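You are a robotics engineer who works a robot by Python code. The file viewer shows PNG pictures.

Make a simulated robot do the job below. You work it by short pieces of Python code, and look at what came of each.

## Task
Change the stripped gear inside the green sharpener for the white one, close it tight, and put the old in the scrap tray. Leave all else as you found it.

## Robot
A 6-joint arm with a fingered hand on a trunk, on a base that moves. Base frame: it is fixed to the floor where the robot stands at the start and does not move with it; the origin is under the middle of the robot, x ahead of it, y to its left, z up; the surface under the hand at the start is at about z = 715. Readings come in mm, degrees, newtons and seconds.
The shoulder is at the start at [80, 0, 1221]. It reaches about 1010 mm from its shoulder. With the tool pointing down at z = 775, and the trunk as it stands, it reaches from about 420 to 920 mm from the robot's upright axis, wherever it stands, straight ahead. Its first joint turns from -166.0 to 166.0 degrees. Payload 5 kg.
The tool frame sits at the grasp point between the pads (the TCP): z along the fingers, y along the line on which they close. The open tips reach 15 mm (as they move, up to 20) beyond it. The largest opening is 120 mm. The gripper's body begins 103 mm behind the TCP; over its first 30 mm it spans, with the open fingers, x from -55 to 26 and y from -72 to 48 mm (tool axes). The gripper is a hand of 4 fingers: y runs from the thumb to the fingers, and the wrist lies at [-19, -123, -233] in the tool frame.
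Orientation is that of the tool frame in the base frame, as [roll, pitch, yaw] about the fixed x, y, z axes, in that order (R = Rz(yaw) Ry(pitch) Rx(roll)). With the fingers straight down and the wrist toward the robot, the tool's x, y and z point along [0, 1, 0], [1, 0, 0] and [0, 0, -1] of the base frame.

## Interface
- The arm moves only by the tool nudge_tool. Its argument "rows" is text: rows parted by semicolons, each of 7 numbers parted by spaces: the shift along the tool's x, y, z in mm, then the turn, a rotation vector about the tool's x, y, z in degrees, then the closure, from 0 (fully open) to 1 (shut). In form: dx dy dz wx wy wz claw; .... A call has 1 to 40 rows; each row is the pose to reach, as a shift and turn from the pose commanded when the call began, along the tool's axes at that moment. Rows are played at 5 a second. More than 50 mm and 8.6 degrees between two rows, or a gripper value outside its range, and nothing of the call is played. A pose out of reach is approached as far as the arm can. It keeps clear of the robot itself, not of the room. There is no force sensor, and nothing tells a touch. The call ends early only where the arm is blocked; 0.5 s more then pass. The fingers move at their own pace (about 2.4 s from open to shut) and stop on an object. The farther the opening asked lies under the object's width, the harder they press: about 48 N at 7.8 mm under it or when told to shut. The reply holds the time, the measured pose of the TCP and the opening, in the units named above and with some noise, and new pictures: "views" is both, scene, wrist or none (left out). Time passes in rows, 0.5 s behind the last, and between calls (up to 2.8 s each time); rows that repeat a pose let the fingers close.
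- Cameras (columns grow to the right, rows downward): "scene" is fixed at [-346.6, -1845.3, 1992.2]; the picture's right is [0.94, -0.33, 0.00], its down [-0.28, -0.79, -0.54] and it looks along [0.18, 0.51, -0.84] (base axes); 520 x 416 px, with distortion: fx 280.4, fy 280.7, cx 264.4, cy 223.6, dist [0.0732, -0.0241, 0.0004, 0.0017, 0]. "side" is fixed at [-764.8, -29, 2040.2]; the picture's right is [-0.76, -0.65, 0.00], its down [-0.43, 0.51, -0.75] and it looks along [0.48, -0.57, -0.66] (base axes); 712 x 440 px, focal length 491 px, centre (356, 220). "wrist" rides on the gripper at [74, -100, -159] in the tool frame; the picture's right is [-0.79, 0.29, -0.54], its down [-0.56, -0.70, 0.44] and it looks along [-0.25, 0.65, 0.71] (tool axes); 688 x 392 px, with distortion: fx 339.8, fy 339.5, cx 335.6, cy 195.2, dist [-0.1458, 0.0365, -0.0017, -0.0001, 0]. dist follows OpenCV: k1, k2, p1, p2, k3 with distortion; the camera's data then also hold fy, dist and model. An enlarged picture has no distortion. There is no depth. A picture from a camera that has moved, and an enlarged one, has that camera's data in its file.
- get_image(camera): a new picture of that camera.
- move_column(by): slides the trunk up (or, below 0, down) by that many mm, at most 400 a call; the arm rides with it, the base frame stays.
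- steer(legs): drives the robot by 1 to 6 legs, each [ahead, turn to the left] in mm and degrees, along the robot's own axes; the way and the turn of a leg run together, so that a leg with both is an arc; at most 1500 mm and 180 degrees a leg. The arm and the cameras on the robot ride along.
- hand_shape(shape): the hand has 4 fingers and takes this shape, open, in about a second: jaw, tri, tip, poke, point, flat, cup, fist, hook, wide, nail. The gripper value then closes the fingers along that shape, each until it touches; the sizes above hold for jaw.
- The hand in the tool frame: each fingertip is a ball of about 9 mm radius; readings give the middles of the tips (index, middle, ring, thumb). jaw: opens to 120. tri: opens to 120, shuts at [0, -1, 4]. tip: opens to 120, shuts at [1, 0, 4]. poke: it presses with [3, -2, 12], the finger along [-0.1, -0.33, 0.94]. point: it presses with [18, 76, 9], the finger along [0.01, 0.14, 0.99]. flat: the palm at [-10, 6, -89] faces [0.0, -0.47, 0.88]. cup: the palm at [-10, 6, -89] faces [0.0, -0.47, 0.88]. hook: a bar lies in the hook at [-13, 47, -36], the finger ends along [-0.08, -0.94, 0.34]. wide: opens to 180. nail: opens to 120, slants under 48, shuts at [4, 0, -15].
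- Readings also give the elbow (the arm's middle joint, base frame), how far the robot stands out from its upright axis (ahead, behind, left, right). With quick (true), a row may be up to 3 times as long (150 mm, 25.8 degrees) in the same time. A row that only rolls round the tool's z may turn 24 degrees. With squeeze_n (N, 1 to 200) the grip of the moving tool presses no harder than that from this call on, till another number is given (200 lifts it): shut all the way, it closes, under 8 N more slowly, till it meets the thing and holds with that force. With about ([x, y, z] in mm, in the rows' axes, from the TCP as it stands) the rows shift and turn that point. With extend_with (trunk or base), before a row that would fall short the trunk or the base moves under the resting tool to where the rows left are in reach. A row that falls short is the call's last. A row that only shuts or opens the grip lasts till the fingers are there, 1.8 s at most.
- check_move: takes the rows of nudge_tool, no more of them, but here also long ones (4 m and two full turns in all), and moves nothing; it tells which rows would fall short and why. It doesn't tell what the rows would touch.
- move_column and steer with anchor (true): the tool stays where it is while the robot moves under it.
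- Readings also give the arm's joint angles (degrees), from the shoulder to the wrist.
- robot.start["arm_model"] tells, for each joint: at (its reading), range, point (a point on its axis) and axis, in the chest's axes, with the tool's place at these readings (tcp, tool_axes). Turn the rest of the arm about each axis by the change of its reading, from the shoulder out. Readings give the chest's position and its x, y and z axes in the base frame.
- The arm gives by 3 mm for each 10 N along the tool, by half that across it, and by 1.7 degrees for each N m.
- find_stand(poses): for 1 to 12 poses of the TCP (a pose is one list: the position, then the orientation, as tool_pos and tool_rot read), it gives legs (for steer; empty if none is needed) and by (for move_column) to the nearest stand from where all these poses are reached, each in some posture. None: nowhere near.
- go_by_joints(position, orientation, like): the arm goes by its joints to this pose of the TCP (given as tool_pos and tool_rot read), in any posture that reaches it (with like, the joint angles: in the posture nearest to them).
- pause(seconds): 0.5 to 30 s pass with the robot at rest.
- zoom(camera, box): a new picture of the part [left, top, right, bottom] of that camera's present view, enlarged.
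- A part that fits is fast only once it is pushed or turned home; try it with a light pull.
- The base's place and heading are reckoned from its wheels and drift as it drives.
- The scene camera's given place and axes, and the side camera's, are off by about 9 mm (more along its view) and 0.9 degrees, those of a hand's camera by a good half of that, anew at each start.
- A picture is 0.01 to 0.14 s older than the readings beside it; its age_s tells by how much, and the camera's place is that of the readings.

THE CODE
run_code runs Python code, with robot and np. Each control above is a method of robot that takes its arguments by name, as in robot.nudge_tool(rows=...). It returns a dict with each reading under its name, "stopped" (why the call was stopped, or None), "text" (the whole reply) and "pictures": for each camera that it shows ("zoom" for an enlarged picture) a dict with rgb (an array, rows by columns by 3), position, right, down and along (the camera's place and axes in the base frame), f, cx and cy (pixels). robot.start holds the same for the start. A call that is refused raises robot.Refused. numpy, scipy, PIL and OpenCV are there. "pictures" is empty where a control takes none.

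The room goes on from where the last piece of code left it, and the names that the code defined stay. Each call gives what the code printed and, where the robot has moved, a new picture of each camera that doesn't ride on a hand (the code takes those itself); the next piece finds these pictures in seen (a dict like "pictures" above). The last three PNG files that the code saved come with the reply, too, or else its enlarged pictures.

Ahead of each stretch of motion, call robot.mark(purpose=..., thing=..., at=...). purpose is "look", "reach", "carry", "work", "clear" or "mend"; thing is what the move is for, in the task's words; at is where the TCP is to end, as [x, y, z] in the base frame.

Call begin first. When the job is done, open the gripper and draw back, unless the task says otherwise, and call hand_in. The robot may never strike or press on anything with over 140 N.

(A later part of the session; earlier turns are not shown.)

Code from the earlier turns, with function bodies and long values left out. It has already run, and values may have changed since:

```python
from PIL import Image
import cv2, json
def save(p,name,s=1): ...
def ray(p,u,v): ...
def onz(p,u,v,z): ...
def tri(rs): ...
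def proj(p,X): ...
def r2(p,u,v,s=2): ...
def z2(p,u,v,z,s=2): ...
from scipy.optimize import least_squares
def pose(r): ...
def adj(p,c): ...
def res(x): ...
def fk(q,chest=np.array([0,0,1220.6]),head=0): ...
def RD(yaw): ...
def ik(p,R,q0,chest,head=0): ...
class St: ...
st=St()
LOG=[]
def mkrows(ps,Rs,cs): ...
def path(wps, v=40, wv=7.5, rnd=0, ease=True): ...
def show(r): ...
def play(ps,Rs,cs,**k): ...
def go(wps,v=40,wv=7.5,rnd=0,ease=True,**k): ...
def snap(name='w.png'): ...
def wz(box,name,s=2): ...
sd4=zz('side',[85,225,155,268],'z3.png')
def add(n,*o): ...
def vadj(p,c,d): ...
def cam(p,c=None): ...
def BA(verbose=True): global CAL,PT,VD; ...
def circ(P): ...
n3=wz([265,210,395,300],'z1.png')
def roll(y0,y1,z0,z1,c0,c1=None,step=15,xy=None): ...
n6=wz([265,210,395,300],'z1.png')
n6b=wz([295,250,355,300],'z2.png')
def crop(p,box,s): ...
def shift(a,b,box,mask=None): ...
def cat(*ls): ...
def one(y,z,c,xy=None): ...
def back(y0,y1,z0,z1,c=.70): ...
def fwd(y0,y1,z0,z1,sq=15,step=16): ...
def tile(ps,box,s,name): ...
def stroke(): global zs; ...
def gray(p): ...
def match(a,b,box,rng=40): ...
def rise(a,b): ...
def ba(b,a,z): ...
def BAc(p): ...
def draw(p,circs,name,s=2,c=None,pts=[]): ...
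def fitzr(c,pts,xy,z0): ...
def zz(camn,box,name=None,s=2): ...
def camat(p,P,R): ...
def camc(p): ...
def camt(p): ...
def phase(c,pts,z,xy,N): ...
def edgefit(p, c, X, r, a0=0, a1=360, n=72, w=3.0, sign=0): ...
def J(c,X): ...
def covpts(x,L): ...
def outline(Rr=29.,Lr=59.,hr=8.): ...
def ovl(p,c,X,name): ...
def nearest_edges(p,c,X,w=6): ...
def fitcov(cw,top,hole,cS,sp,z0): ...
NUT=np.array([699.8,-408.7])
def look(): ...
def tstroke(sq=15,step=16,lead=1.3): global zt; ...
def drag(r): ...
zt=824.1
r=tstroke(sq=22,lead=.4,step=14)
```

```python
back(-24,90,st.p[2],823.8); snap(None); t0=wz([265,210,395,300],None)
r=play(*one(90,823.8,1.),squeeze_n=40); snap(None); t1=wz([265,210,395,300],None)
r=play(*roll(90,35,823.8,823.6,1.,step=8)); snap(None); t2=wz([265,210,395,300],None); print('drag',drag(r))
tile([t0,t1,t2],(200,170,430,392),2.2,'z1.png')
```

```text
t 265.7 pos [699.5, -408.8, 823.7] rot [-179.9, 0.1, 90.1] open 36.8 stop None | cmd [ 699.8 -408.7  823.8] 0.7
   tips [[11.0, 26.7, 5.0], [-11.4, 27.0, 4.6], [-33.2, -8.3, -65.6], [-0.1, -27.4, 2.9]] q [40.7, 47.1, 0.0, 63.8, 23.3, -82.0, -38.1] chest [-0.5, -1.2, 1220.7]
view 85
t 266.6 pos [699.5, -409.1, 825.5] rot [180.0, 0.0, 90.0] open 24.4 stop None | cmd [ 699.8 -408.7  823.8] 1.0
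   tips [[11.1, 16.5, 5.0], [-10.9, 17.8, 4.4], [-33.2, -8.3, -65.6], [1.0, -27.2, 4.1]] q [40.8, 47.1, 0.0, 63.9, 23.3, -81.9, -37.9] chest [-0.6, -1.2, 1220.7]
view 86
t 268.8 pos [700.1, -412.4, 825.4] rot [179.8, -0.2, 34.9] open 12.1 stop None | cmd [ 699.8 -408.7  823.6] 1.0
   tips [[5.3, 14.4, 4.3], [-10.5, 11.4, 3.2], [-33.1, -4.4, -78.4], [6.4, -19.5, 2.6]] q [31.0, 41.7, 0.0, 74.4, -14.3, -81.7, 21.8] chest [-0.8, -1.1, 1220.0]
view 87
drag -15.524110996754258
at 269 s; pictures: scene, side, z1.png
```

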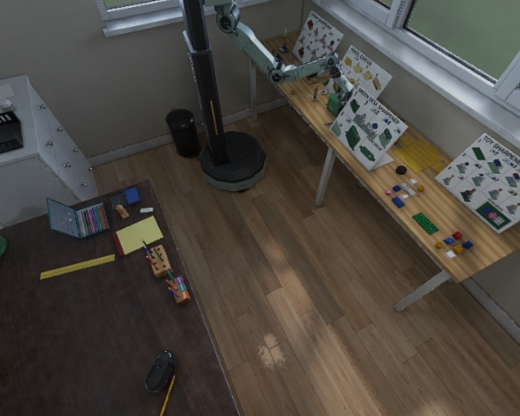

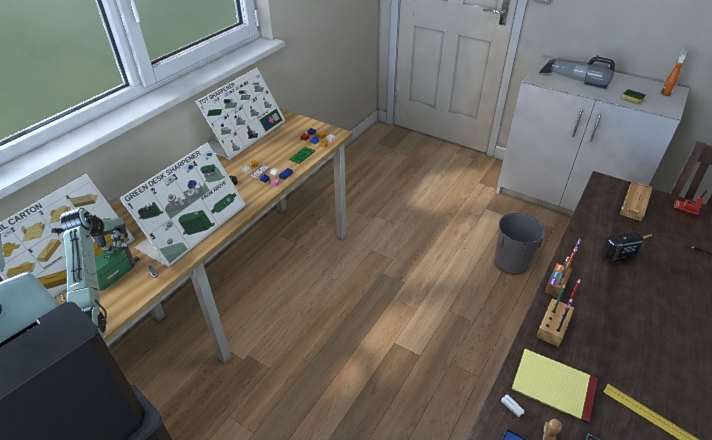

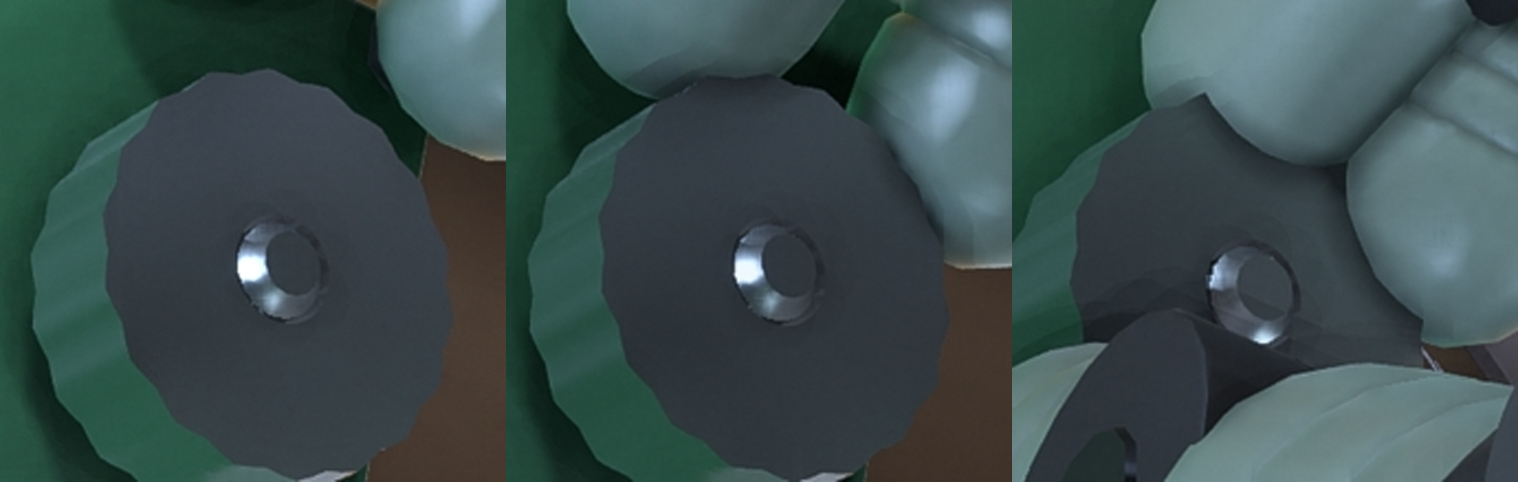

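```python
t2b=wz([265,210,395,300],None)
r=play(*roll(35,0,823.6,823.6,1.,step=7)); snap(None); t3=wz([265,210,395,300],'z2.png'); print('drag',drag(r))
tile([t2,t2b,t3],(200,170,430,392),2.2,'z1.png'); s3=zz('side',[85,225,155,268],'z3.png')
```

```text
t 270.5 pos [696.4, -415.4, 825.7] rot [179.8, -0.1, -0.6] open 3.7 stop None | cmd [ 699.8 -408.7  823.6] 1.0
   tips [[11.5, 8.1, 3.8], [-9.7, 7.7, 2.6], [-33.1, -4.4, -78.4], [-11.9, 2.9, -4.6]] q [25.8, 48.8, 0.0, 60.6, -33.1, -91.1, 58.6] chest [-0.7, -1.5, 1221.8]
view 88
drag 68.66314070819435
at 271 s; pictures: scene, side, z2.png, z1.png, z3.png
```

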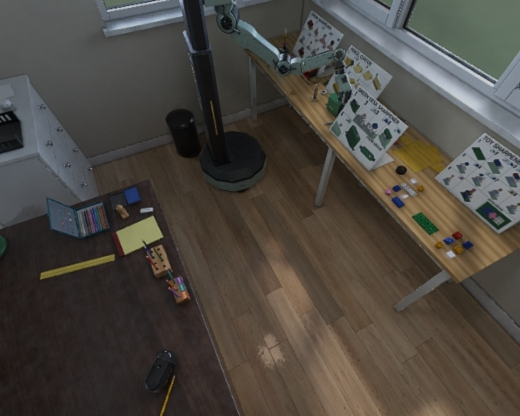

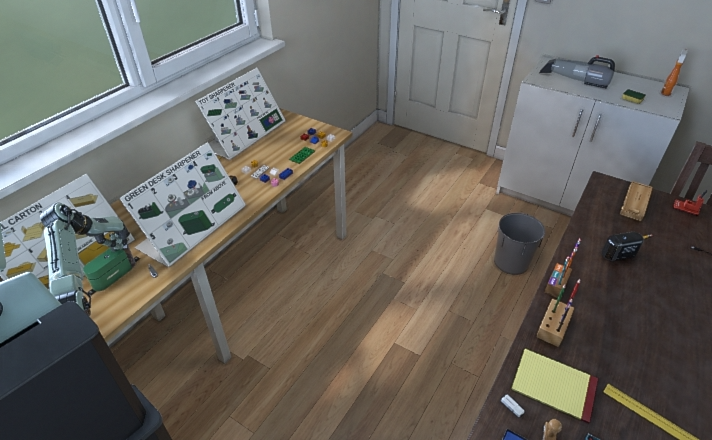

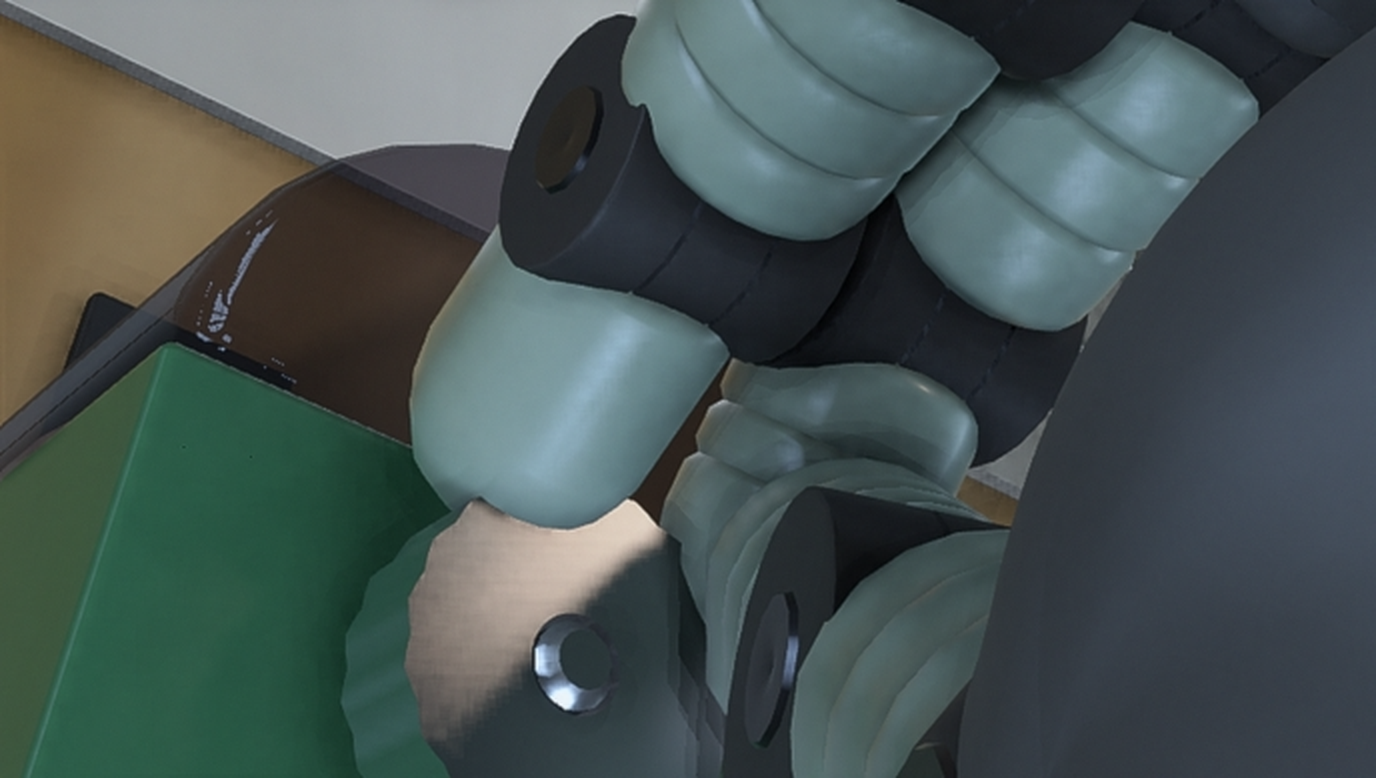

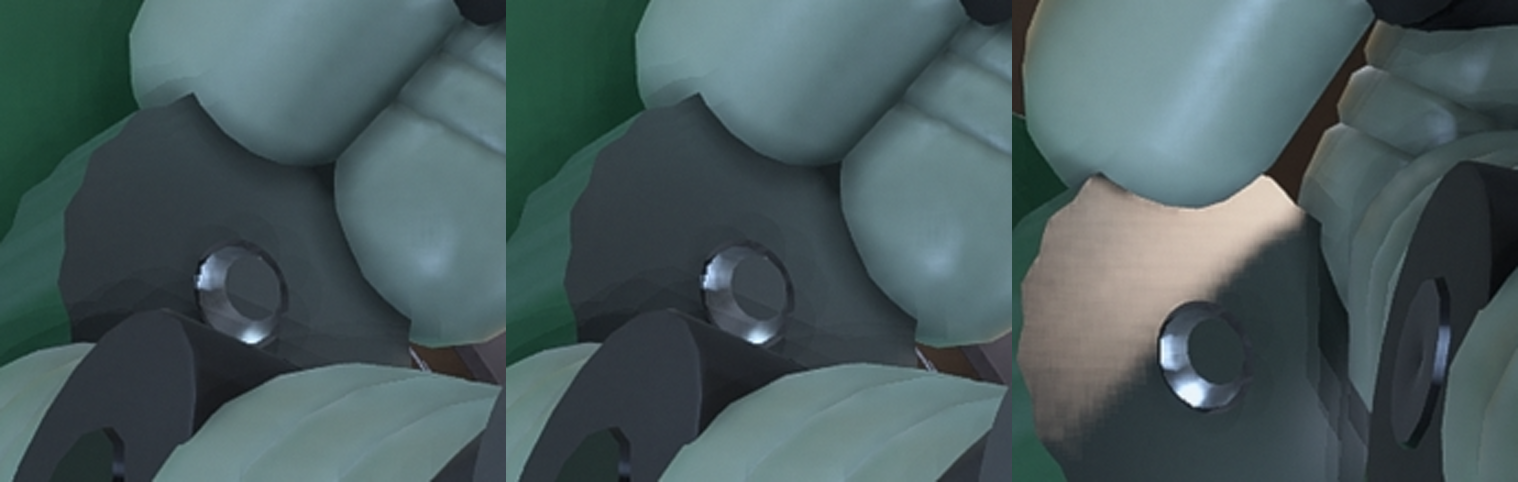

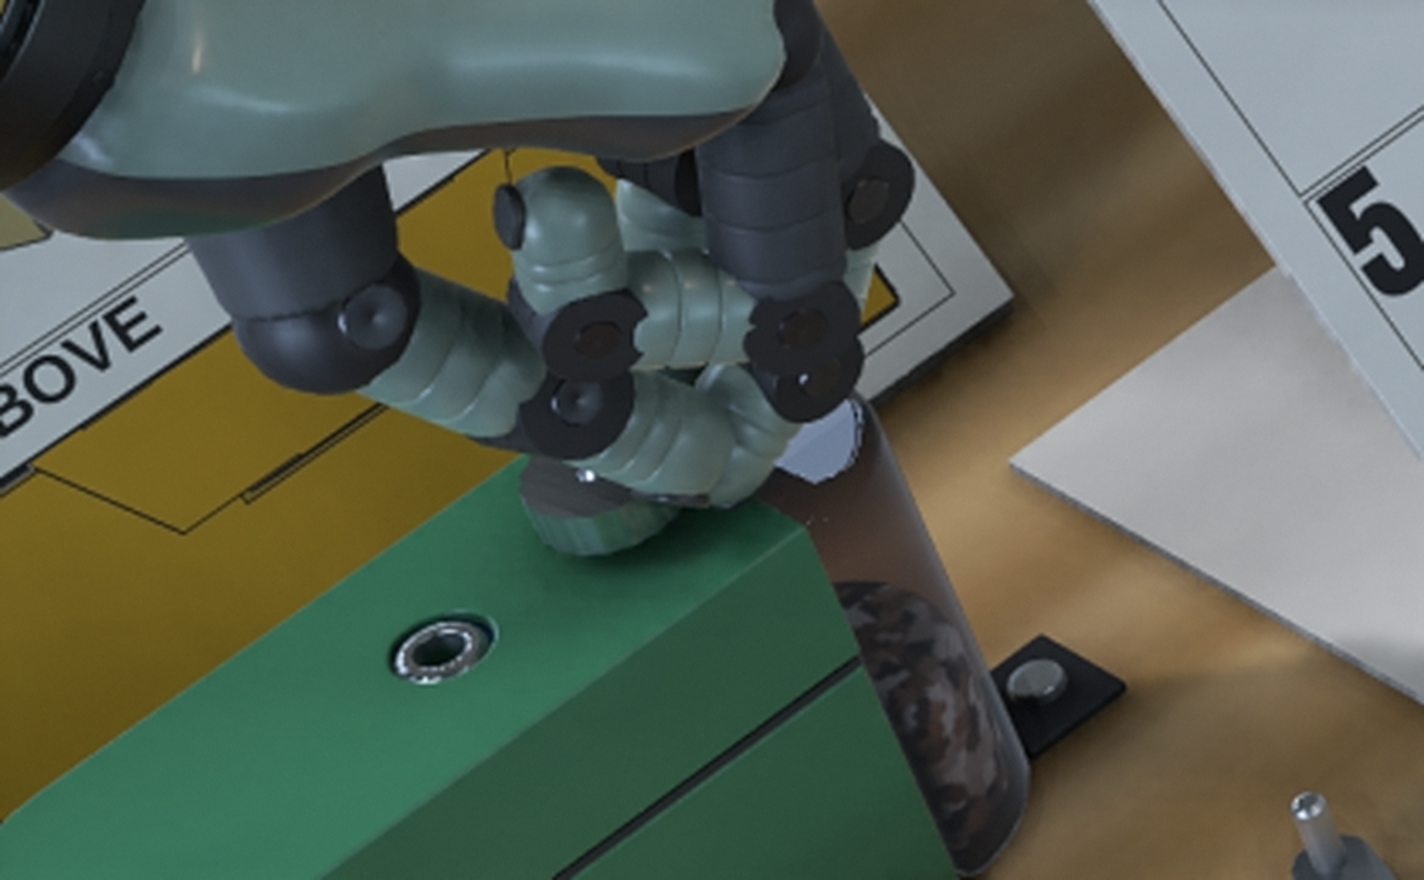

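```python
robot.mark(purpose='mend',thing='thumb nut (thumb slid off; let go)',at=[*NUT,825])
r=play([st.p,np.r_[NUT,825.],np.r_[NUT,825.],np.r_[NUT,825.]],[st.R]*4,[.68]*4); snap(None); t4=wz([265,210,395,300],'z2.png'); t4b=wz([295,250,355,300],'z1.png'); s4=zz('side',[85,225,155,268])
A=crop(sd4,(250,200,360,290),6);B=crop(s4,(250,200,360,290),6);Image.fromarray(np.hstack([A,B])).save('z3.png')
```

```text
t 272.6 pos [699.9, -407.3, 824.8] rot [-180.0, 0.0, 0.0] open 39.3 stop None | cmd [ 699.8 -408.7  825. ] 0.68
   tips [[10.8, 27.8, 5.5], [-11.2, 28.1, 4.4], [-33.4, -9.1, -64.0], [0.2, -29.2, 3.1]] q [25.4, 48.8, 0.0, 60.7, -32.9, -91.2, 58.5] chest [0.8, -0.6, 1220.6]
view 89
at 273 s; pictures: scene, side, z2.png, z1.png, z3.png
```

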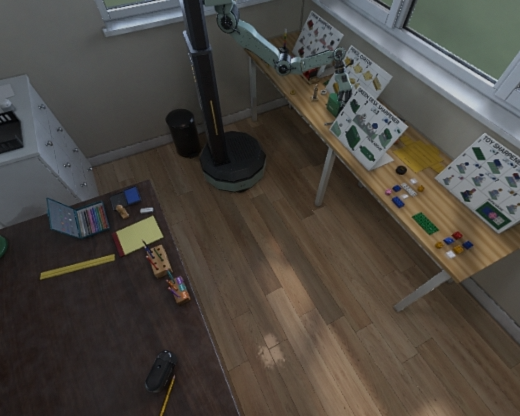

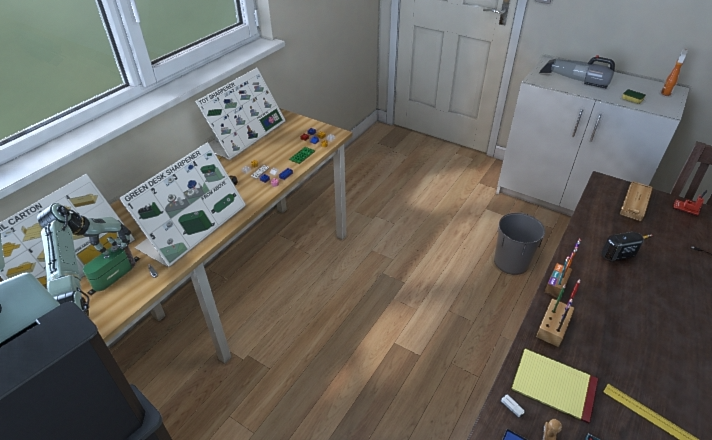

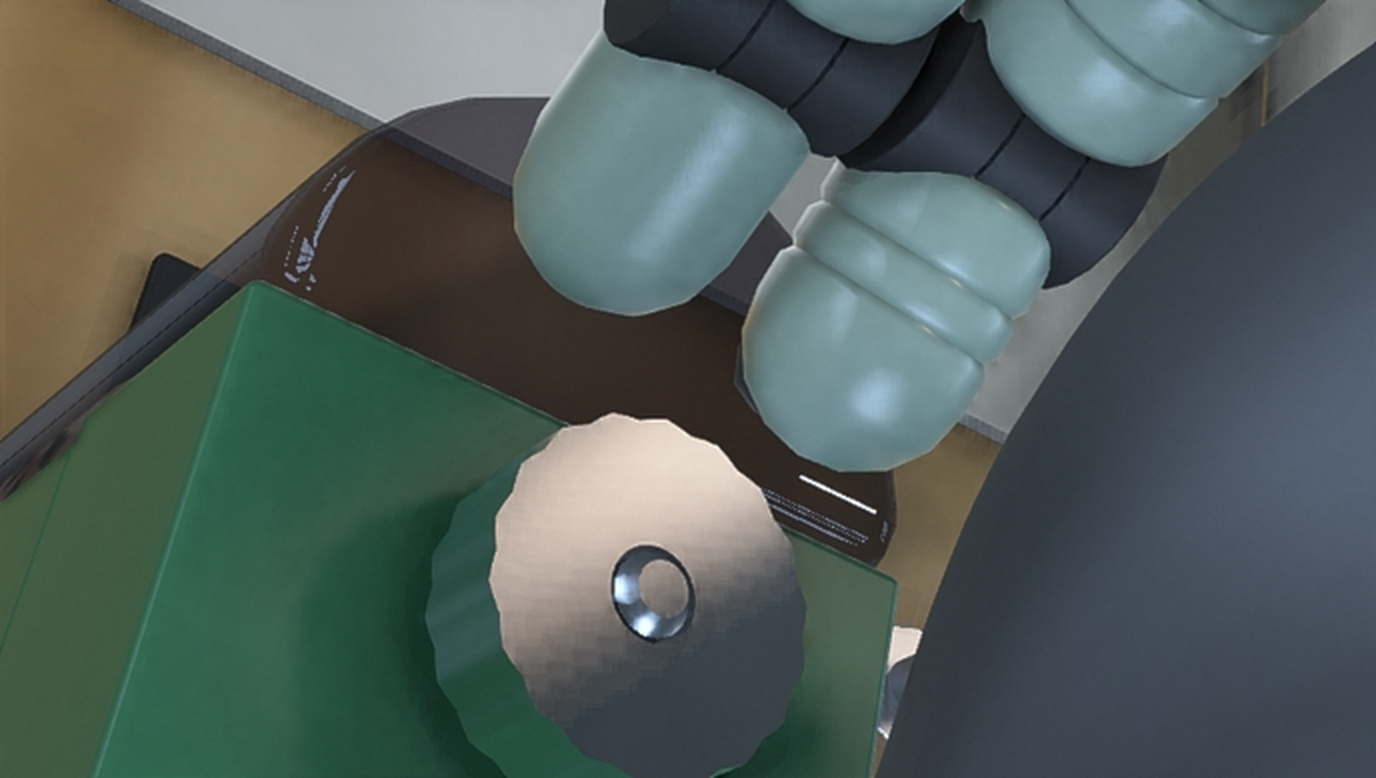

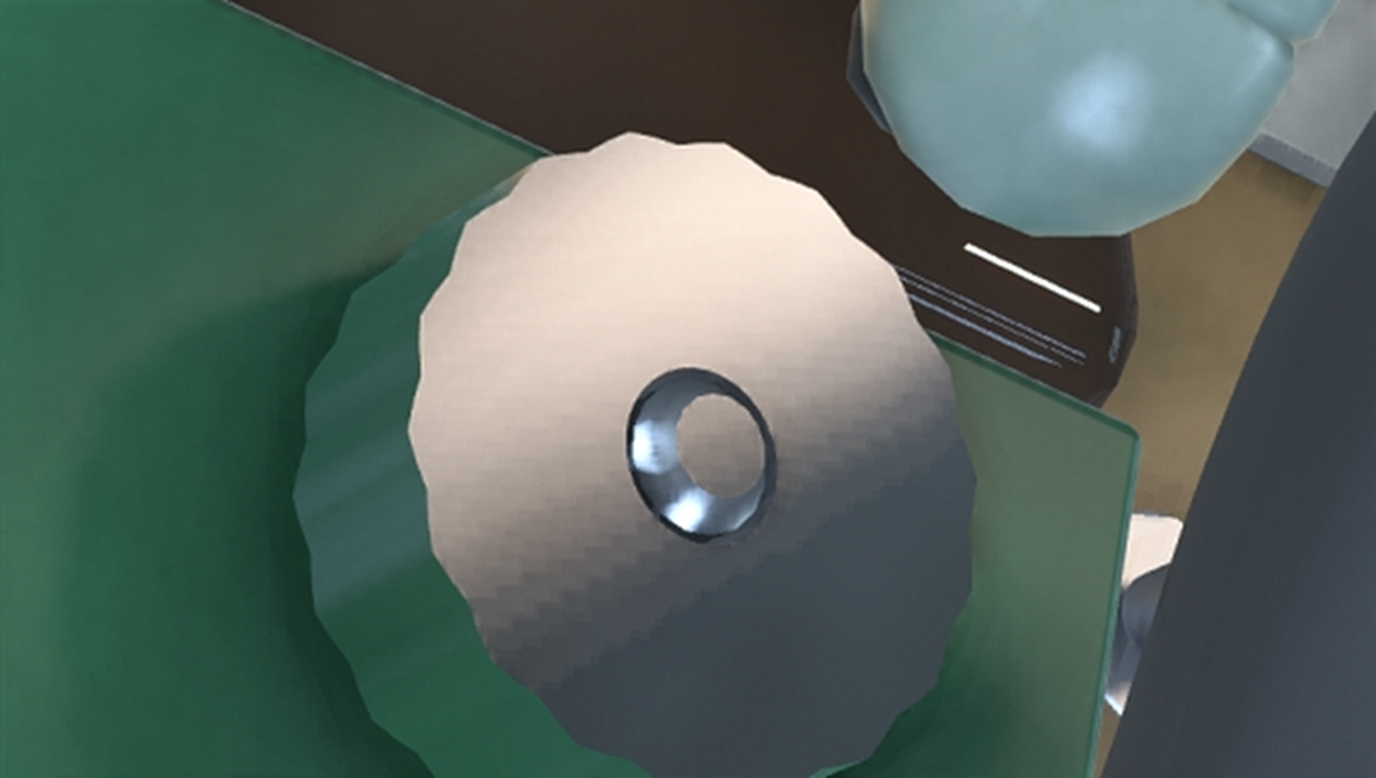

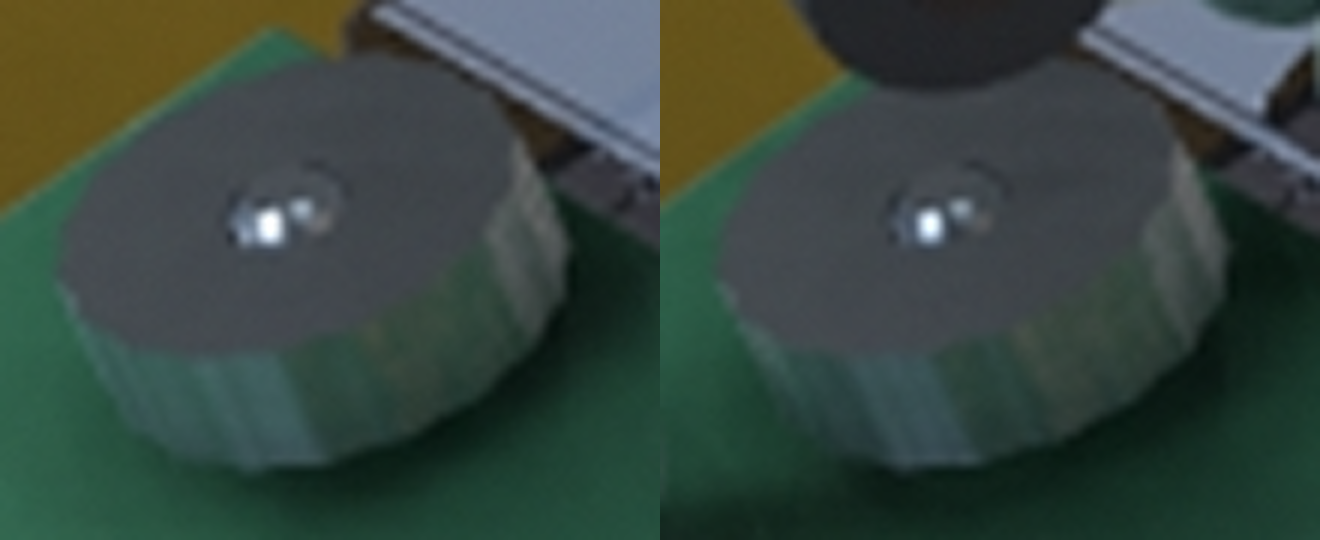

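```python
def flutes(p,ctr,z=821.7,a0=None,span=(-180,180),meas=False):
    c=cam(p) if meas else camc(p); X=z2(c,*ctr,z); G=cv2.GaussianBlur(p['rgb'].astype(np.float32),(0,0),.6)
    A=np.arange(span[0],span[1],1.);rs=np.arange(11.3,13.9,.04);R=[]
    for a in np.radians(A):
        U=proj(c,X+rs[:,None]*np.array([np.cos(a),np.sin(a),0])).astype(np.float32)
        v=cv2.remap(G,U[None,:,0],U[None,:,1],cv2.INTER_CUBIC)[0];g=np.linalg.norm(np.gradient(v,axis=0),axis=1);R.append(rs[g.argmax()])
    R=np.array(R);t=np.radians(A);M=np.c_[np.ones(len(A)),A,A**2,np.cos(18*t),np.sin(18*t)]
    s=least_squares(lambda x:M@x-R,np.r_[12.6,0,0,0,0],loss='soft_l1',f_scale=.05).x
    return round(float(np.degrees(np.arctan2(s[4],s[3]))/18%20),1),round(float(np.hypot(s[3],s[4])),2),round(float(np.std(M@s-R)),2)
def yawof(p): return np.degrees(np.arctan2(p['cmd'][1][1,0],p['cmd'][1][0,0]))
for n,p,ctr in [('start',n3,(647,576)),('after 1st',n6,(641,577)),('t0',t0,(2*(200+283/2.2),2*(170+270/2.2))),('t2',t2,(2*(200+242/2.2),2*(170+294/2.2))),('t3',t3,(576,663)),('t4',t4,(653,593)),('t4b',t4b,(701,455))]:
    y=yawof(p);print(n,round(y),flutes(p,ctr,span=(y+0,y+48)),flutes(p,ctr,span=(y-5,y+75)))
def offs(p,ctr,rr=3.4):
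    c=camc(p);X=z2(c,*ctr,821.7);e=edgefit(p,c,X,rr,w=2.5*p['f']/1700);P=np.array([onz(c,u,v,821.7) for u,v,_ in e]);s=least_squares(lambda x:np.linalg.norm(P[:,:2]-x[:2],axis=1)-x[2],[*X[:2],rr],loss='soft_l1',f_scale=.03).x
    return s
for n,p,h,sct in [('start',n3,(647,576),(658,569)),('after 1st',n6b,(680,426),(695,417)),('now',t4,(653,593),(664,587)),('now b',t4b,(701,455),(720,446))]:
    a=offs(p,h);b=offs(p,sct,2.0);c=camc(p);d=np.r_[a[:2],821.7]-c['position'];k=np.linalg.norm(d[:2])/abs(d[2]);print(n,np.round(a[2],2),np.round(b[2],2),'stud above nut',round(float((b[:2]-a[:2])@d[:2]/np.linalg.norm(d[:2])/k),3))
```

```text
start -15 (7.7, 0.2, 0.04) (7.8, 0.19, 0.17)
after 1st -15 (2.7, 0.2, 0.03) (2.7, 0.2, 0.04)
t0 90 (4.5, 0.21, 0.03) (4.6, 0.2, 0.04)
t2 35 (1.9, 0.16, 0.29) (2.0, 0.18, 0.45)
t3 0 (10.0, 0.21, 0.06) (10.4, 0.16, 0.41)
t4 0 (6.0, 0.2, 0.03) (5.8, 0.21, 0.04)
t4b 0 (5.8, 0.2, 0.02) (5.8, 0.2, 0.02)
start 3.39 2.03 stud above nut 1.369
after 1st 3.39 2.01 stud above nut 1.008
now 3.37 2.03 stud above nut 1.318
now b 3.38 2.02 stud above nut 1.332
at 273 s; pictures: none, as the robot has not moved
```

```python
import inspect
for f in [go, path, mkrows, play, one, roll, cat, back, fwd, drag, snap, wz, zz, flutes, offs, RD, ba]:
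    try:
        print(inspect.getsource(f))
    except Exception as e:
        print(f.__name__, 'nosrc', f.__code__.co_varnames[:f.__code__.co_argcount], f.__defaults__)
print(st.p, st.c, st.R)
p=snap('w0')
```

```text
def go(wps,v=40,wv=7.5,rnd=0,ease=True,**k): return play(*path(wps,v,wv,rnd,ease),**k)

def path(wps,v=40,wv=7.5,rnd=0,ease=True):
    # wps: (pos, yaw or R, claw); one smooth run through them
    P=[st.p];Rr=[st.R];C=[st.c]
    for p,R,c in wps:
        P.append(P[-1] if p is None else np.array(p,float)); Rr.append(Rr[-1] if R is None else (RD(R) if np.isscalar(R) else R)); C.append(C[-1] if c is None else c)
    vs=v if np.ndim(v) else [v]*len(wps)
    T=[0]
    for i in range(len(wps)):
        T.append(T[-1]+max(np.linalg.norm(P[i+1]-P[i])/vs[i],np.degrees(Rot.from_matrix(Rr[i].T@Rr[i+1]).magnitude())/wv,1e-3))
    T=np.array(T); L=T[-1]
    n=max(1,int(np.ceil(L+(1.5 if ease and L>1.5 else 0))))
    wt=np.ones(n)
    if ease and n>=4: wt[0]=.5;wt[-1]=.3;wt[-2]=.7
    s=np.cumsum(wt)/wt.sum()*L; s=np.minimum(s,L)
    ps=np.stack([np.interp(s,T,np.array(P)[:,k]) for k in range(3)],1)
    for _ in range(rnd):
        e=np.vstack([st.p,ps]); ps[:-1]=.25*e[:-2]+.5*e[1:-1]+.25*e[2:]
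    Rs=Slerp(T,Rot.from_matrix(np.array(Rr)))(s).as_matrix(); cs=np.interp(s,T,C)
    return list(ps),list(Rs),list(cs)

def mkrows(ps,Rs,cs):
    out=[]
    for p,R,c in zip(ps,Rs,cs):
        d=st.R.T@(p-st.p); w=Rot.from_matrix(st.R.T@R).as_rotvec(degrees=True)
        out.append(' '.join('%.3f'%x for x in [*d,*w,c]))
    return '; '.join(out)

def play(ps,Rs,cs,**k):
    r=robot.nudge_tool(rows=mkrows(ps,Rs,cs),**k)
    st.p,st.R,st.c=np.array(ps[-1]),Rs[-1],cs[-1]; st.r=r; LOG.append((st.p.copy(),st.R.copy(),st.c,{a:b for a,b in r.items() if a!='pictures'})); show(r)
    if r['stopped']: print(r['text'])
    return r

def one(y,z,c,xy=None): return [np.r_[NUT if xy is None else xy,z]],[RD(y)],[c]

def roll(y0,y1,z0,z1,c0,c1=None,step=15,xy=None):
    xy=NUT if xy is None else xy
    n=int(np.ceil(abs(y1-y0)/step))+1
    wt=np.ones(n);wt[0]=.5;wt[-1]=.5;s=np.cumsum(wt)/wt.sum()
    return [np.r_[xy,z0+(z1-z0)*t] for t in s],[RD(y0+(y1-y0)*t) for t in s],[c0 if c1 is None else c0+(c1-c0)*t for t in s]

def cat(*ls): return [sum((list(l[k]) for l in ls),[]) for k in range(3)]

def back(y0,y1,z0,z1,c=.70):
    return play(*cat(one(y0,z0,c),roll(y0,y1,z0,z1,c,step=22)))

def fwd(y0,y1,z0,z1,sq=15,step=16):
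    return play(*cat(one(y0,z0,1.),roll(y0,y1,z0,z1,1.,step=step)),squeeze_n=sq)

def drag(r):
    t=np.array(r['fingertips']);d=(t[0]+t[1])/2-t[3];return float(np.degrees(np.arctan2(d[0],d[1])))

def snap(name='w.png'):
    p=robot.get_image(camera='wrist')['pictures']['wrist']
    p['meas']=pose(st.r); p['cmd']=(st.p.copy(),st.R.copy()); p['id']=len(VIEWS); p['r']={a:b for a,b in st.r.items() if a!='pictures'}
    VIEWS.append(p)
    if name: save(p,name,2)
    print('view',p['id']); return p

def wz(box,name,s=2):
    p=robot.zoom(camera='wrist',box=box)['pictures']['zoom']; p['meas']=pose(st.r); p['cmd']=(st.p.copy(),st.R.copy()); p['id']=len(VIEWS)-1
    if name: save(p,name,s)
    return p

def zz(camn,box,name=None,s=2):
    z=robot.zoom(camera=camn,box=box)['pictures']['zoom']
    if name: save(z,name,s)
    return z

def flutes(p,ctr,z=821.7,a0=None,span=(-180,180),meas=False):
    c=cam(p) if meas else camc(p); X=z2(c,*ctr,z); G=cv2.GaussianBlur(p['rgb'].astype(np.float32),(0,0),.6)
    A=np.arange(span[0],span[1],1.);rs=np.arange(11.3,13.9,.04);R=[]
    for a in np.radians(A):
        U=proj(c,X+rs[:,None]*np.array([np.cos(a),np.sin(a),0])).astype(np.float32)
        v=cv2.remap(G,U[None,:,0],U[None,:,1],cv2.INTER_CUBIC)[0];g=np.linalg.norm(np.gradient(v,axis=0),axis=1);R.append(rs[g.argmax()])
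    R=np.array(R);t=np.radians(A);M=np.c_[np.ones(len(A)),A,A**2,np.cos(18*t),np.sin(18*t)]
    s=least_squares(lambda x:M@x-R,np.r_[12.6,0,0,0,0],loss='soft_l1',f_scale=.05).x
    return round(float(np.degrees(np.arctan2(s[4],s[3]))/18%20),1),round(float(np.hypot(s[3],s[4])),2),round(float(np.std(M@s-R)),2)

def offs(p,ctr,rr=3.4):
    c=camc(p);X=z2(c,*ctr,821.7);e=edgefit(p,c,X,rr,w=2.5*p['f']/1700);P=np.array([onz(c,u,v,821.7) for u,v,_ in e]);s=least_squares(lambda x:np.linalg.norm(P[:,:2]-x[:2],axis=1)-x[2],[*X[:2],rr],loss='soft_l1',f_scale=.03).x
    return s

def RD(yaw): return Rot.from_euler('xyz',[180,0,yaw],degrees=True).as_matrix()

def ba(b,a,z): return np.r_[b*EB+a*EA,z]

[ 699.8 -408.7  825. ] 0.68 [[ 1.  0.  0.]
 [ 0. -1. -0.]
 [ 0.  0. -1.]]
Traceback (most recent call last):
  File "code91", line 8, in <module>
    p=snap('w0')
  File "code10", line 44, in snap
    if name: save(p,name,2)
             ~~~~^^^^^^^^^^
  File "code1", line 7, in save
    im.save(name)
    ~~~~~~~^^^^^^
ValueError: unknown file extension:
at 273 s; pictures: none, as the robot has not moved
```

```python
p=snap('w0.png')
z=wz([265,210,395,300],'z0.png')
print(flutes(z,(653,585),span=(0,48)))
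print({k:v for k,v in st.r.items() if k not in('pictures','text')})
for i in range(-10,0):
    L=LOG[i]; print(L[0].round(1), round(np.degrees(np.arctan2(L[1][1,0],L[1][0,0])),1), L[2], L[3]['opening'] if 'opening' in L[3] else None, round(drag(L[3]),1))
```

```text
view 91
(8.5, 0.21, 0.03)
{'stopped': None, 'time_s': 272.6, 'tool_pos': [699.9, -407.3, 824.8], 'tool_rot': [-180.0, 0.0, 0.0], 'opening': 39.3, 'shape': 'tri', 'fingertips': [[10.8, 27.8, 5.5], [-11.2, 28.1, 4.4], [-33.4, -9.1, -64.0], [0.2, -29.2, 3.1]], 'joint angles': [25.4, 48.8, 0.0, 60.7, -32.9, -91.2, 58.5], 'elbow': [379.1, -141.4, 984.9], "joints allow a turn about the tool's z of": [30.0, -120.0], 'trunk travel left (down, up)': [-500.0, 340.0], 'robot x, y, heading': [-1.2, 0.3, 0.3], 'stands out': [791.0, 296.0, 338.0, 482.0], 'chest position': [0.8, -0.6, 1220.6], 'chest axes': [[1.0, -0.0001, -0.0001], [0.0001, 1.0, 0.0001], [0.0001, -0.0001, 1.0]]}
[ 699.8 -408.7  823.7] -24.0 1.0 16.6 1.7
[ 699.8 -408.7  824.2] 120.0 0.7 37.1 -0.4
[ 699.8 -408.7  823.7] -24.0 1.0 14.1 3.4
[ 699.8 -408.7  824.1] 120.0 0.7 35.4 0.6
[ 699.8 -408.7  823.7] -24.0 1.0 12.7 4.3
[ 699.8 -408.7  823.8] 90.0 0.7 36.8 -0.1
[ 699.8 -408.7  823.8] 90.0 1.0 24.4 -1.2
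[ 699.8 -408.7  823.6] 35.0 1.0 12.1 -15.5
[ 699.8 -408.7  823.6] 0.0 1.0 3.7 68.7
[ 699.8 -408.7  825. ] 0.0 0.68 39.3 -0.4
at 273 s; pictures: w0.png, z0.png
```

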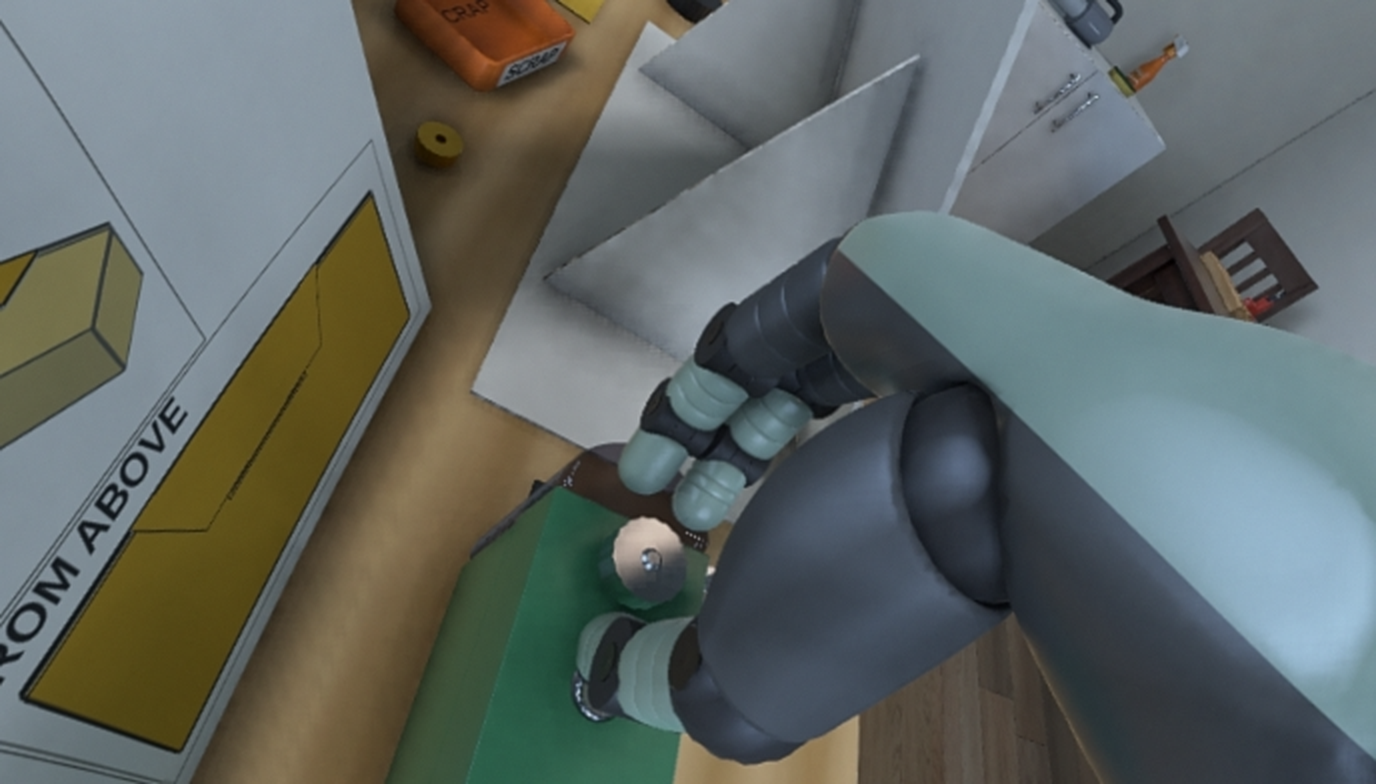

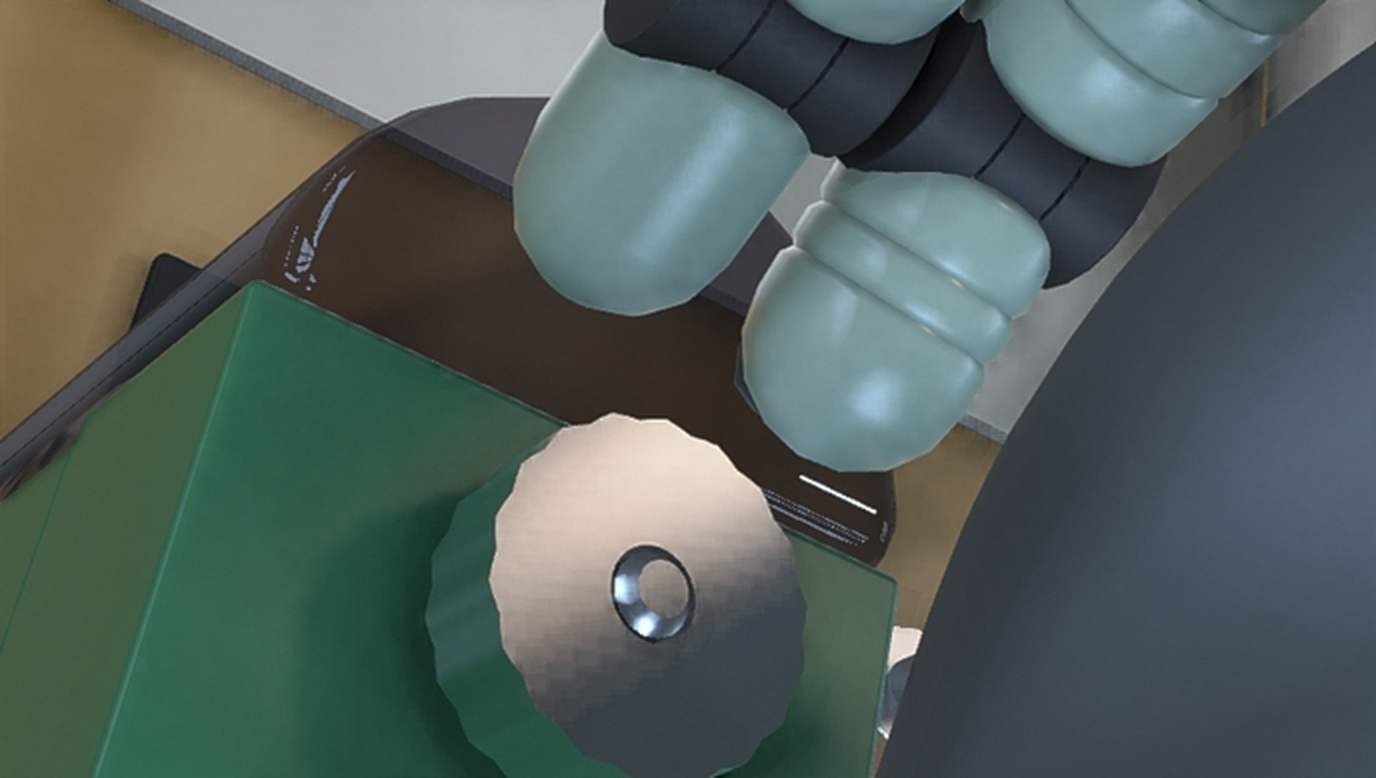

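```python
for i,L in enumerate(LOG):
    if np.linalg.norm(L[0][:2]-NUT)<3 and L[0][2]<835:
        print(i,L[3]['time_s'],L[0].round(1), round(np.degrees(np.arctan2(L[1][1,0],L[1][0,0])),1), L[2], L[3]['opening'], round(drag(L[3]),1), L[3]['tool_rot'], L[3]['fingertips'][0],L[3]['fingertips'][1],L[3]['fingertips'][3])
s=offs(z,(653,593)); print(s)
for c in [(653,585),(653,593)]:
    print(flutes(z,c,span=(0,48)),flutes(z,c,span=(-60,60)),flutes(z,c,span=(-170,-10)))
```

```text
2 7.4 [ 699.4 -408.6  823.8] -15.0 0.68 38.2 -0.6 [-179.6, 0.0, -15.0] [11.0, 28.1, 5.2] [-11.5, 28.4, 4.7] [0.3, -29.0, 4.3]
3 8.7 [ 699.2 -408.9  824. ] -15.0 1.0 16.1 -0.8 [-179.6, 0.2, -14.8] [11.2, 17.5, 3.5] [-11.9, 15.7, 4.3] [0.1, -17.7, 2.6]
4 12.8 [ 699.2 -408.9  824. ] 110.0 1.0 13.1 -27.7 [179.9, 0.3, 109.8] [3.4, 21.5, 4.5] [-12.8, 6.0, 0.3] [10.2, -14.6, 3.3]
5 16.7 [ 699.2 -408.9  824. ] -15.0 0.68 39.6 0.1 [-179.9, 0.0, -15.0] [12.0, 27.9, 5.0] [-11.3, 28.0, 5.0] [0.3, -29.2, 2.8]
6 20.8 [ 699.6 -408.9  824.4] 120.0 1.0 16.5 1.8 [179.7, 0.3, 120.2] [10.8, 15.4, 3.9] [-10.3, 14.2, 4.0] [-0.8, -18.6, 3.8]
7 24.4 [ 699.6 -408.9  824.2] -15.0 0.7 37.7 -0.7 [-179.8, -0.1, -15.1] [11.0, 26.7, 5.1] [-10.6, 26.7, 5.0] [0.9, -27.7, 3.2]
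8 27.9 [ 699.6 -408.9  826. ] 120.0 1.0 16.1 -1.0 [179.7, 0.4, 120.2] [11.0, 14.6, 4.5] [-10.8, 14.4, 3.2] [0.7, -19.9, 3.1]
9 31.5 [ 699.6 -408.9  824.5] -15.0 0.7 36.2 -0.1 [-179.9, -0.1, -15.0] [11.2, 27.0, 4.5] [-10.6, 27.3, 4.5] [0.4, -28.8, 3.5]
10 35.0 [ 699.6 -408.9  826.7] 120.0 1.0 15.5 -2.1 [-179.9, 0.1, 120.2] [11.4, 15.3, 3.9] [-12.0, 14.3, 3.9] [0.9, -18.4, 2.9]
11 38.6 [ 699.6 -408.9  824.8] -15.0 0.7 36.9 -0.4 [-179.9, -0.1, -15.1] [10.4, 26.0, 5.0] [-11.4, 27.0, 3.7] [-0.1, -28.4, 2.5]
12 42.6 [ 699.6 -408.9  827. ] 120.0 1.0 17.7 -2.5 [179.7, 0.0, 119.9] [11.6, 15.8, 4.1] [-12.4, 15.0, 4.1] [1.1, -19.2, 3.0]
13 46.2 [ 699.6 -408.9  825.2] -15.0 0.7 38.0 -1.1 [-179.8, -0.1, -15.1] [11.2, 26.3, 4.3] [-12.5, 26.0, 4.8] [0.4, -28.5, 3.3]
14 49.7 [ 699.6 -408.9  827.4] 120.0 1.0 18.4 -0.6 [-179.8, -0.1, 120.1] [11.4, 16.1, 3.6] [-12.1, 14.9, 3.8] [0.0, -19.2, 1.7]
15 53.3 [ 699.6 -408.9  825.6] -15.0 0.7 37.3 -0.5 [-179.9, 0.0, -15.2] [11.6, 27.0, 4.5] [-11.2, 27.8, 5.0] [0.7, -28.6, 3.6]
16 56.5 [ 699.6 -408.9  827.8] 120.0 1.0 15.8 -0.4 [179.9, 0.2, 120.3] [12.8, 14.4, 3.4] [-11.5, 15.0, 4.2] [0.9, -18.9, 3.0]
17 60.2 [ 699.6 -408.9  825.9] -15.0 0.7 36.3 0.1 [179.7, -0.1, -14.9] [12.4, 26.6, 3.9] [-11.0, 27.6, 5.3] [0.6, -27.7, 4.4]
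18 63.6 [ 699.6 -408.9  828.1] 120.0 1.0 14.8 -0.2 [-180.0, -0.2, 120.1] [11.7, 13.9, 4.9] [-11.9, 13.7, 5.7] [0.0, -19.9, 2.4]
19 67.4 [ 699.6 -408.9  825.9] -24.0 0.7 36.8 -0.6 [179.9, -0.3, -24.0] [10.6, 26.5, 2.7] [-11.0, 26.4, 4.3] [0.4, -29.3, 4.7]
20 71.0 [ 699.6 -408.9  828.1] 120.0 1.0 15.9 -0.6 [179.8, 0.1, 120.1] [10.7, 15.2, 3.7] [-11.0, 13.6, 4.1] [0.2, -19.7, 3.5]
21 74.8 [ 699.6 -408.9  826.2] -24.0 0.7 37.1 -0.8 [-179.8, -0.3, -23.9] [12.3, 26.6, 4.3] [-11.2, 27.2, 3.4] [1.3, -27.6, 2.2]
22 78.7 [ 699.6 -408.9  828.4] 120.0 1.0 15.5 -0.5 [179.8, 0.2, 120.1] [12.0, 15.4, 5.1] [-11.0, 15.9, 4.1] [0.8, -18.6, 2.6]
23 82.4 [ 699.6 -408.9  826.6] -24.0 0.7 36.6 0.6 [-179.8, 0.2, -24.3] [12.0, 26.9, 4.8] [-11.8, 26.8, 5.2] [-0.5, -27.8, 2.8]
24 85.8 [ 699.6 -408.9  828.8] 120.0 1.0 15.9 -2.1 [180.0, 0.4, 119.9] [11.8, 15.1, 5.5] [-11.9, 14.7, 3.5] [1.2, -19.4, 2.8]
25 89.6 [ 699.6 -408.9  827. ] -24.0 0.7 36.3 0.2 [-179.9, 0.0, -24.1] [11.7, 26.6, 5.5] [-11.9, 27.5, 4.9] [-0.3, -28.2, 3.4]
26 93.0 [ 699.6 -408.9  829.2] 120.0 1.0 16.3 -2.1 [179.8, 0.2, 120.2] [10.7, 14.6, 4.9] [-11.3, 14.5, 3.4] [0.9, -18.6, 2.7]
71 193.1 [ 700.1 -408.3  827. ] 120.0 1.0 12.8 -2.5 [-180.0, 0.1, 119.9] [11.3, 13.8, 4.9] [-10.7, 15.0, 4.1] [1.8, -20.0, 4.0]
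72 195.8 [ 699.8 -408.7  825.4] -24.0 1.0 12.2 0.7 [179.8, -0.4, -24.2] [11.3, 13.8, 4.9] [-10.7, 15.0, 4.1] [-0.1, -20.1, 3.7]
73 199.7 [ 699.8 -408.7  826.6] 120.0 0.7 36.6 -0.1 [-179.8, -0.2, 119.9] [10.2, 27.0, 4.8] [-10.8, 26.3, 4.9] [-0.2, -28.8, 2.7]
74 203.1 [ 699.8 -408.7  825.3] -24.0 1.0 16.8 -0.6 [-179.8, -0.3, -24.1] [12.1, 14.6, 5.3] [-12.4, 12.5, 4.3] [0.2, -19.7, 2.7]
75 207.0 [ 699.8 -408.7  826.2] 120.0 0.7 36.2 -0.1 [-179.9, 0.3, 119.9] [11.3, 26.9, 5.4] [-11.9, 27.2, 5.3] [-0.2, -27.8, 2.7]
76 210.8 [ 699.8 -408.7  824.9] -24.0 1.0 16.6 1.6 [179.8, -0.1, -23.9] [11.5, 15.7, 3.7] [-11.3, 14.3, 3.8] [-0.9, -20.3, 3.2]
77 214.6 [ 699.8 -408.7  825.8] 120.0 0.7 38.5 0.5 [179.8, -0.1, 120.0] [11.7, 26.9, 5.1] [-11.1, 27.7, 5.3] [-0.2, -29.8, 3.3]
78 218.1 [ 699.8 -408.7  824.5] -24.0 1.0 15.6 0.3 [-180.0, 0.2, -24.0] [11.8, 14.9, 5.0] [-10.9, 14.8, 4.1] [0.3, -18.4, 3.1]
79 221.9 [ 699.8 -408.7  825.4] 120.0 0.7 37.5 -0.1 [179.8, 0.1, 120.2] [11.1, 26.5, 4.5] [-12.7, 27.7, 5.1] [-0.7, -27.3, 2.9]
80 225.7 [ 699.8 -408.7  824.1] -24.0 1.0 15.4 1.1 [179.9, -0.2, -24.1] [11.5, 15.3, 5.3] [-11.8, 13.7, 4.0] [-0.8, -20.3, 2.7]
81 229.5 [ 699.8 -408.7  825. ] 120.0 0.7 37.6 1.7 [179.9, 0.1, 119.9] [11.2, 26.0, 3.3] [-10.8, 26.4, 3.4] [-1.4, -26.5, 2.7]
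82 233.3 [ 699.8 -408.7  824.5] -24.0 1.0 17.2 -1.0 [179.7, 0.1, -24.4] [10.9, 13.1, 3.3] [-12.1, 14.2, 4.1] [0.0, -21.1, 3.4]
83 237.1 [ 699.8 -408.7  824.6] 120.0 0.7 36.5 -1.4 [179.9, 0.0, 120.0] [10.7, 27.6, 4.0] [-12.1, 26.0, 4.7] [0.6, -28.0, 4.3]
84 240.8 [ 699.8 -408.7  824.1] -24.0 1.0 15.4 -0.9 [-179.9, -0.2, -24.1] [11.8, 15.0, 5.0] [-12.5, 14.4, 4.3] [0.2, -18.7, 2.8]
85 244.7 [ 699.8 -408.7  824.2] 120.0 0.7 36.6 0.1 [-179.9, 0.2, 120.1] [11.0, 25.8, 4.9] [-11.2, 27.2, 4.9] [-0.2, -27.7, 3.5]
86 247.8 [ 699.8 -408.7  823.7] -24.0 1.0 16.6 1.7 [-179.9, -0.1, -23.9] [10.8, 16.0, 4.4] [-11.1, 15.0, 4.4] [-1.2, -19.0, 3.9]
87 251.6 [ 699.8 -408.7  824.2] 120.0 0.7 37.1 -0.4 [179.9, 0.1, 120.0] [10.5, 27.7, 5.2] [-11.5, 27.0, 5.0] [-0.1, -28.5, 3.2]
88 255.6 [ 699.8 -408.7  823.7] -24.0 1.0 14.1 3.4 [-180.0, -0.3, -24.2] [11.7, 14.9, 4.8] [-12.3, 13.5, 4.7] [-2.3, -19.4, 2.3]
89 259.4 [ 699.8 -408.7  824.1] 120.0 0.7 35.4 0.6 [-179.8, 0.1, 120.0] [10.7, 26.2, 5.0] [-10.3, 26.3, 5.3] [-0.4, -28.1, 4.4]
90 262.4 [ 699.8 -408.7  823.7] -24.0 1.0 12.7 4.3 [-179.7, -0.2, -23.7] [11.2, 16.2, 4.7] [-11.7, 13.5, 4.1] [-2.6, -16.6, 2.5]
91 265.7 [ 699.8 -408.7  823.8] 90.0 0.7 36.8 -0.1 [-179.9, 0.1, 90.1] [11.0, 26.7, 5.0] [-11.4, 27.0, 4.6] [-0.1, -27.4, 2.9]
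92 266.6 [ 699.8 -408.7  823.8] 90.0 1.0 24.4 -1.2 [180.0, 0.0, 90.0] [11.1, 16.5, 5.0] [-10.9, 17.8, 4.4] [1.0, -27.2, 4.1]
93 268.8 [ 699.8 -408.7  823.6] 35.0 1.0 12.1 -15.5 [179.8, -0.2, 34.9] [5.3, 14.4, 4.3] [-10.5, 11.4, 3.2] [6.4, -19.5, 2.6]
94 270.5 [ 699.8 -408.7  823.6] 0.0 1.0 3.7 68.7 [179.8, -0.1, -0.6] [11.5, 8.1, 3.8] [-9.7, 7.7, 2.6] [-11.9, 2.9, -4.6]
95 272.6 [ 699.8 -408.7  825. ] 0.0 0.68 39.3 -0.4 [-180.0, 0.0, 0.0] [10.8, 27.8, 5.5] [-11.2, 28.1, 4.4] [0.2, -29.2, 3.1]
[ 698.7 -409.7    3.4]
(8.5, 0.21, 0.03) (8.0, 0.21, 0.05) (4.9, 0.18, 0.1)
(6.0, 0.2, 0.03) (6.0, 0.21, 0.03) (5.8, 0.2, 0.07)
at 273 s; pictures: none, as the robot has not moved
```

```python
robot.mark(purpose='work',thing='cover nut of the green sharpener',at=[699.8,-408.7,823.9])
r=play(*cat(one(0,823.9,.8),one(0,823.9,1.),one(0,823.9,1.)),squeeze_n=25)
print(r['opening'],drag(r),r['fingertips'])
p=snap('w0.png'); z=wz([265,210,395,300],'z0.png')
```

```text
t 274.3 pos [698.8, -410.0, 822.9] rot [-180.0, 0.1, 0.0] open 18.6 stop None | cmd [ 699.8 -408.7  823.9] 1.0
   tips [[11.3, 14.0, 4.4], [-11.7, 13.9, 3.4], [-33.2, -7.5, -68.1], [0.4, -19.9, 2.1]] q [25.5, 48.5, 0.0, 60.9, -32.9, -91.2, 58.4] chest [0.7, -0.7, 1220.6]
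18.6 -1.0154761623017998 [[11.3, 14.0, 4.4], [-11.7, 13.9, 3.4], [-33.2, -7.5, -68.1], [0.4, -19.9, 2.1]]
view 92
at 274 s; pictures: scene, side, w0.png, z0.png
```

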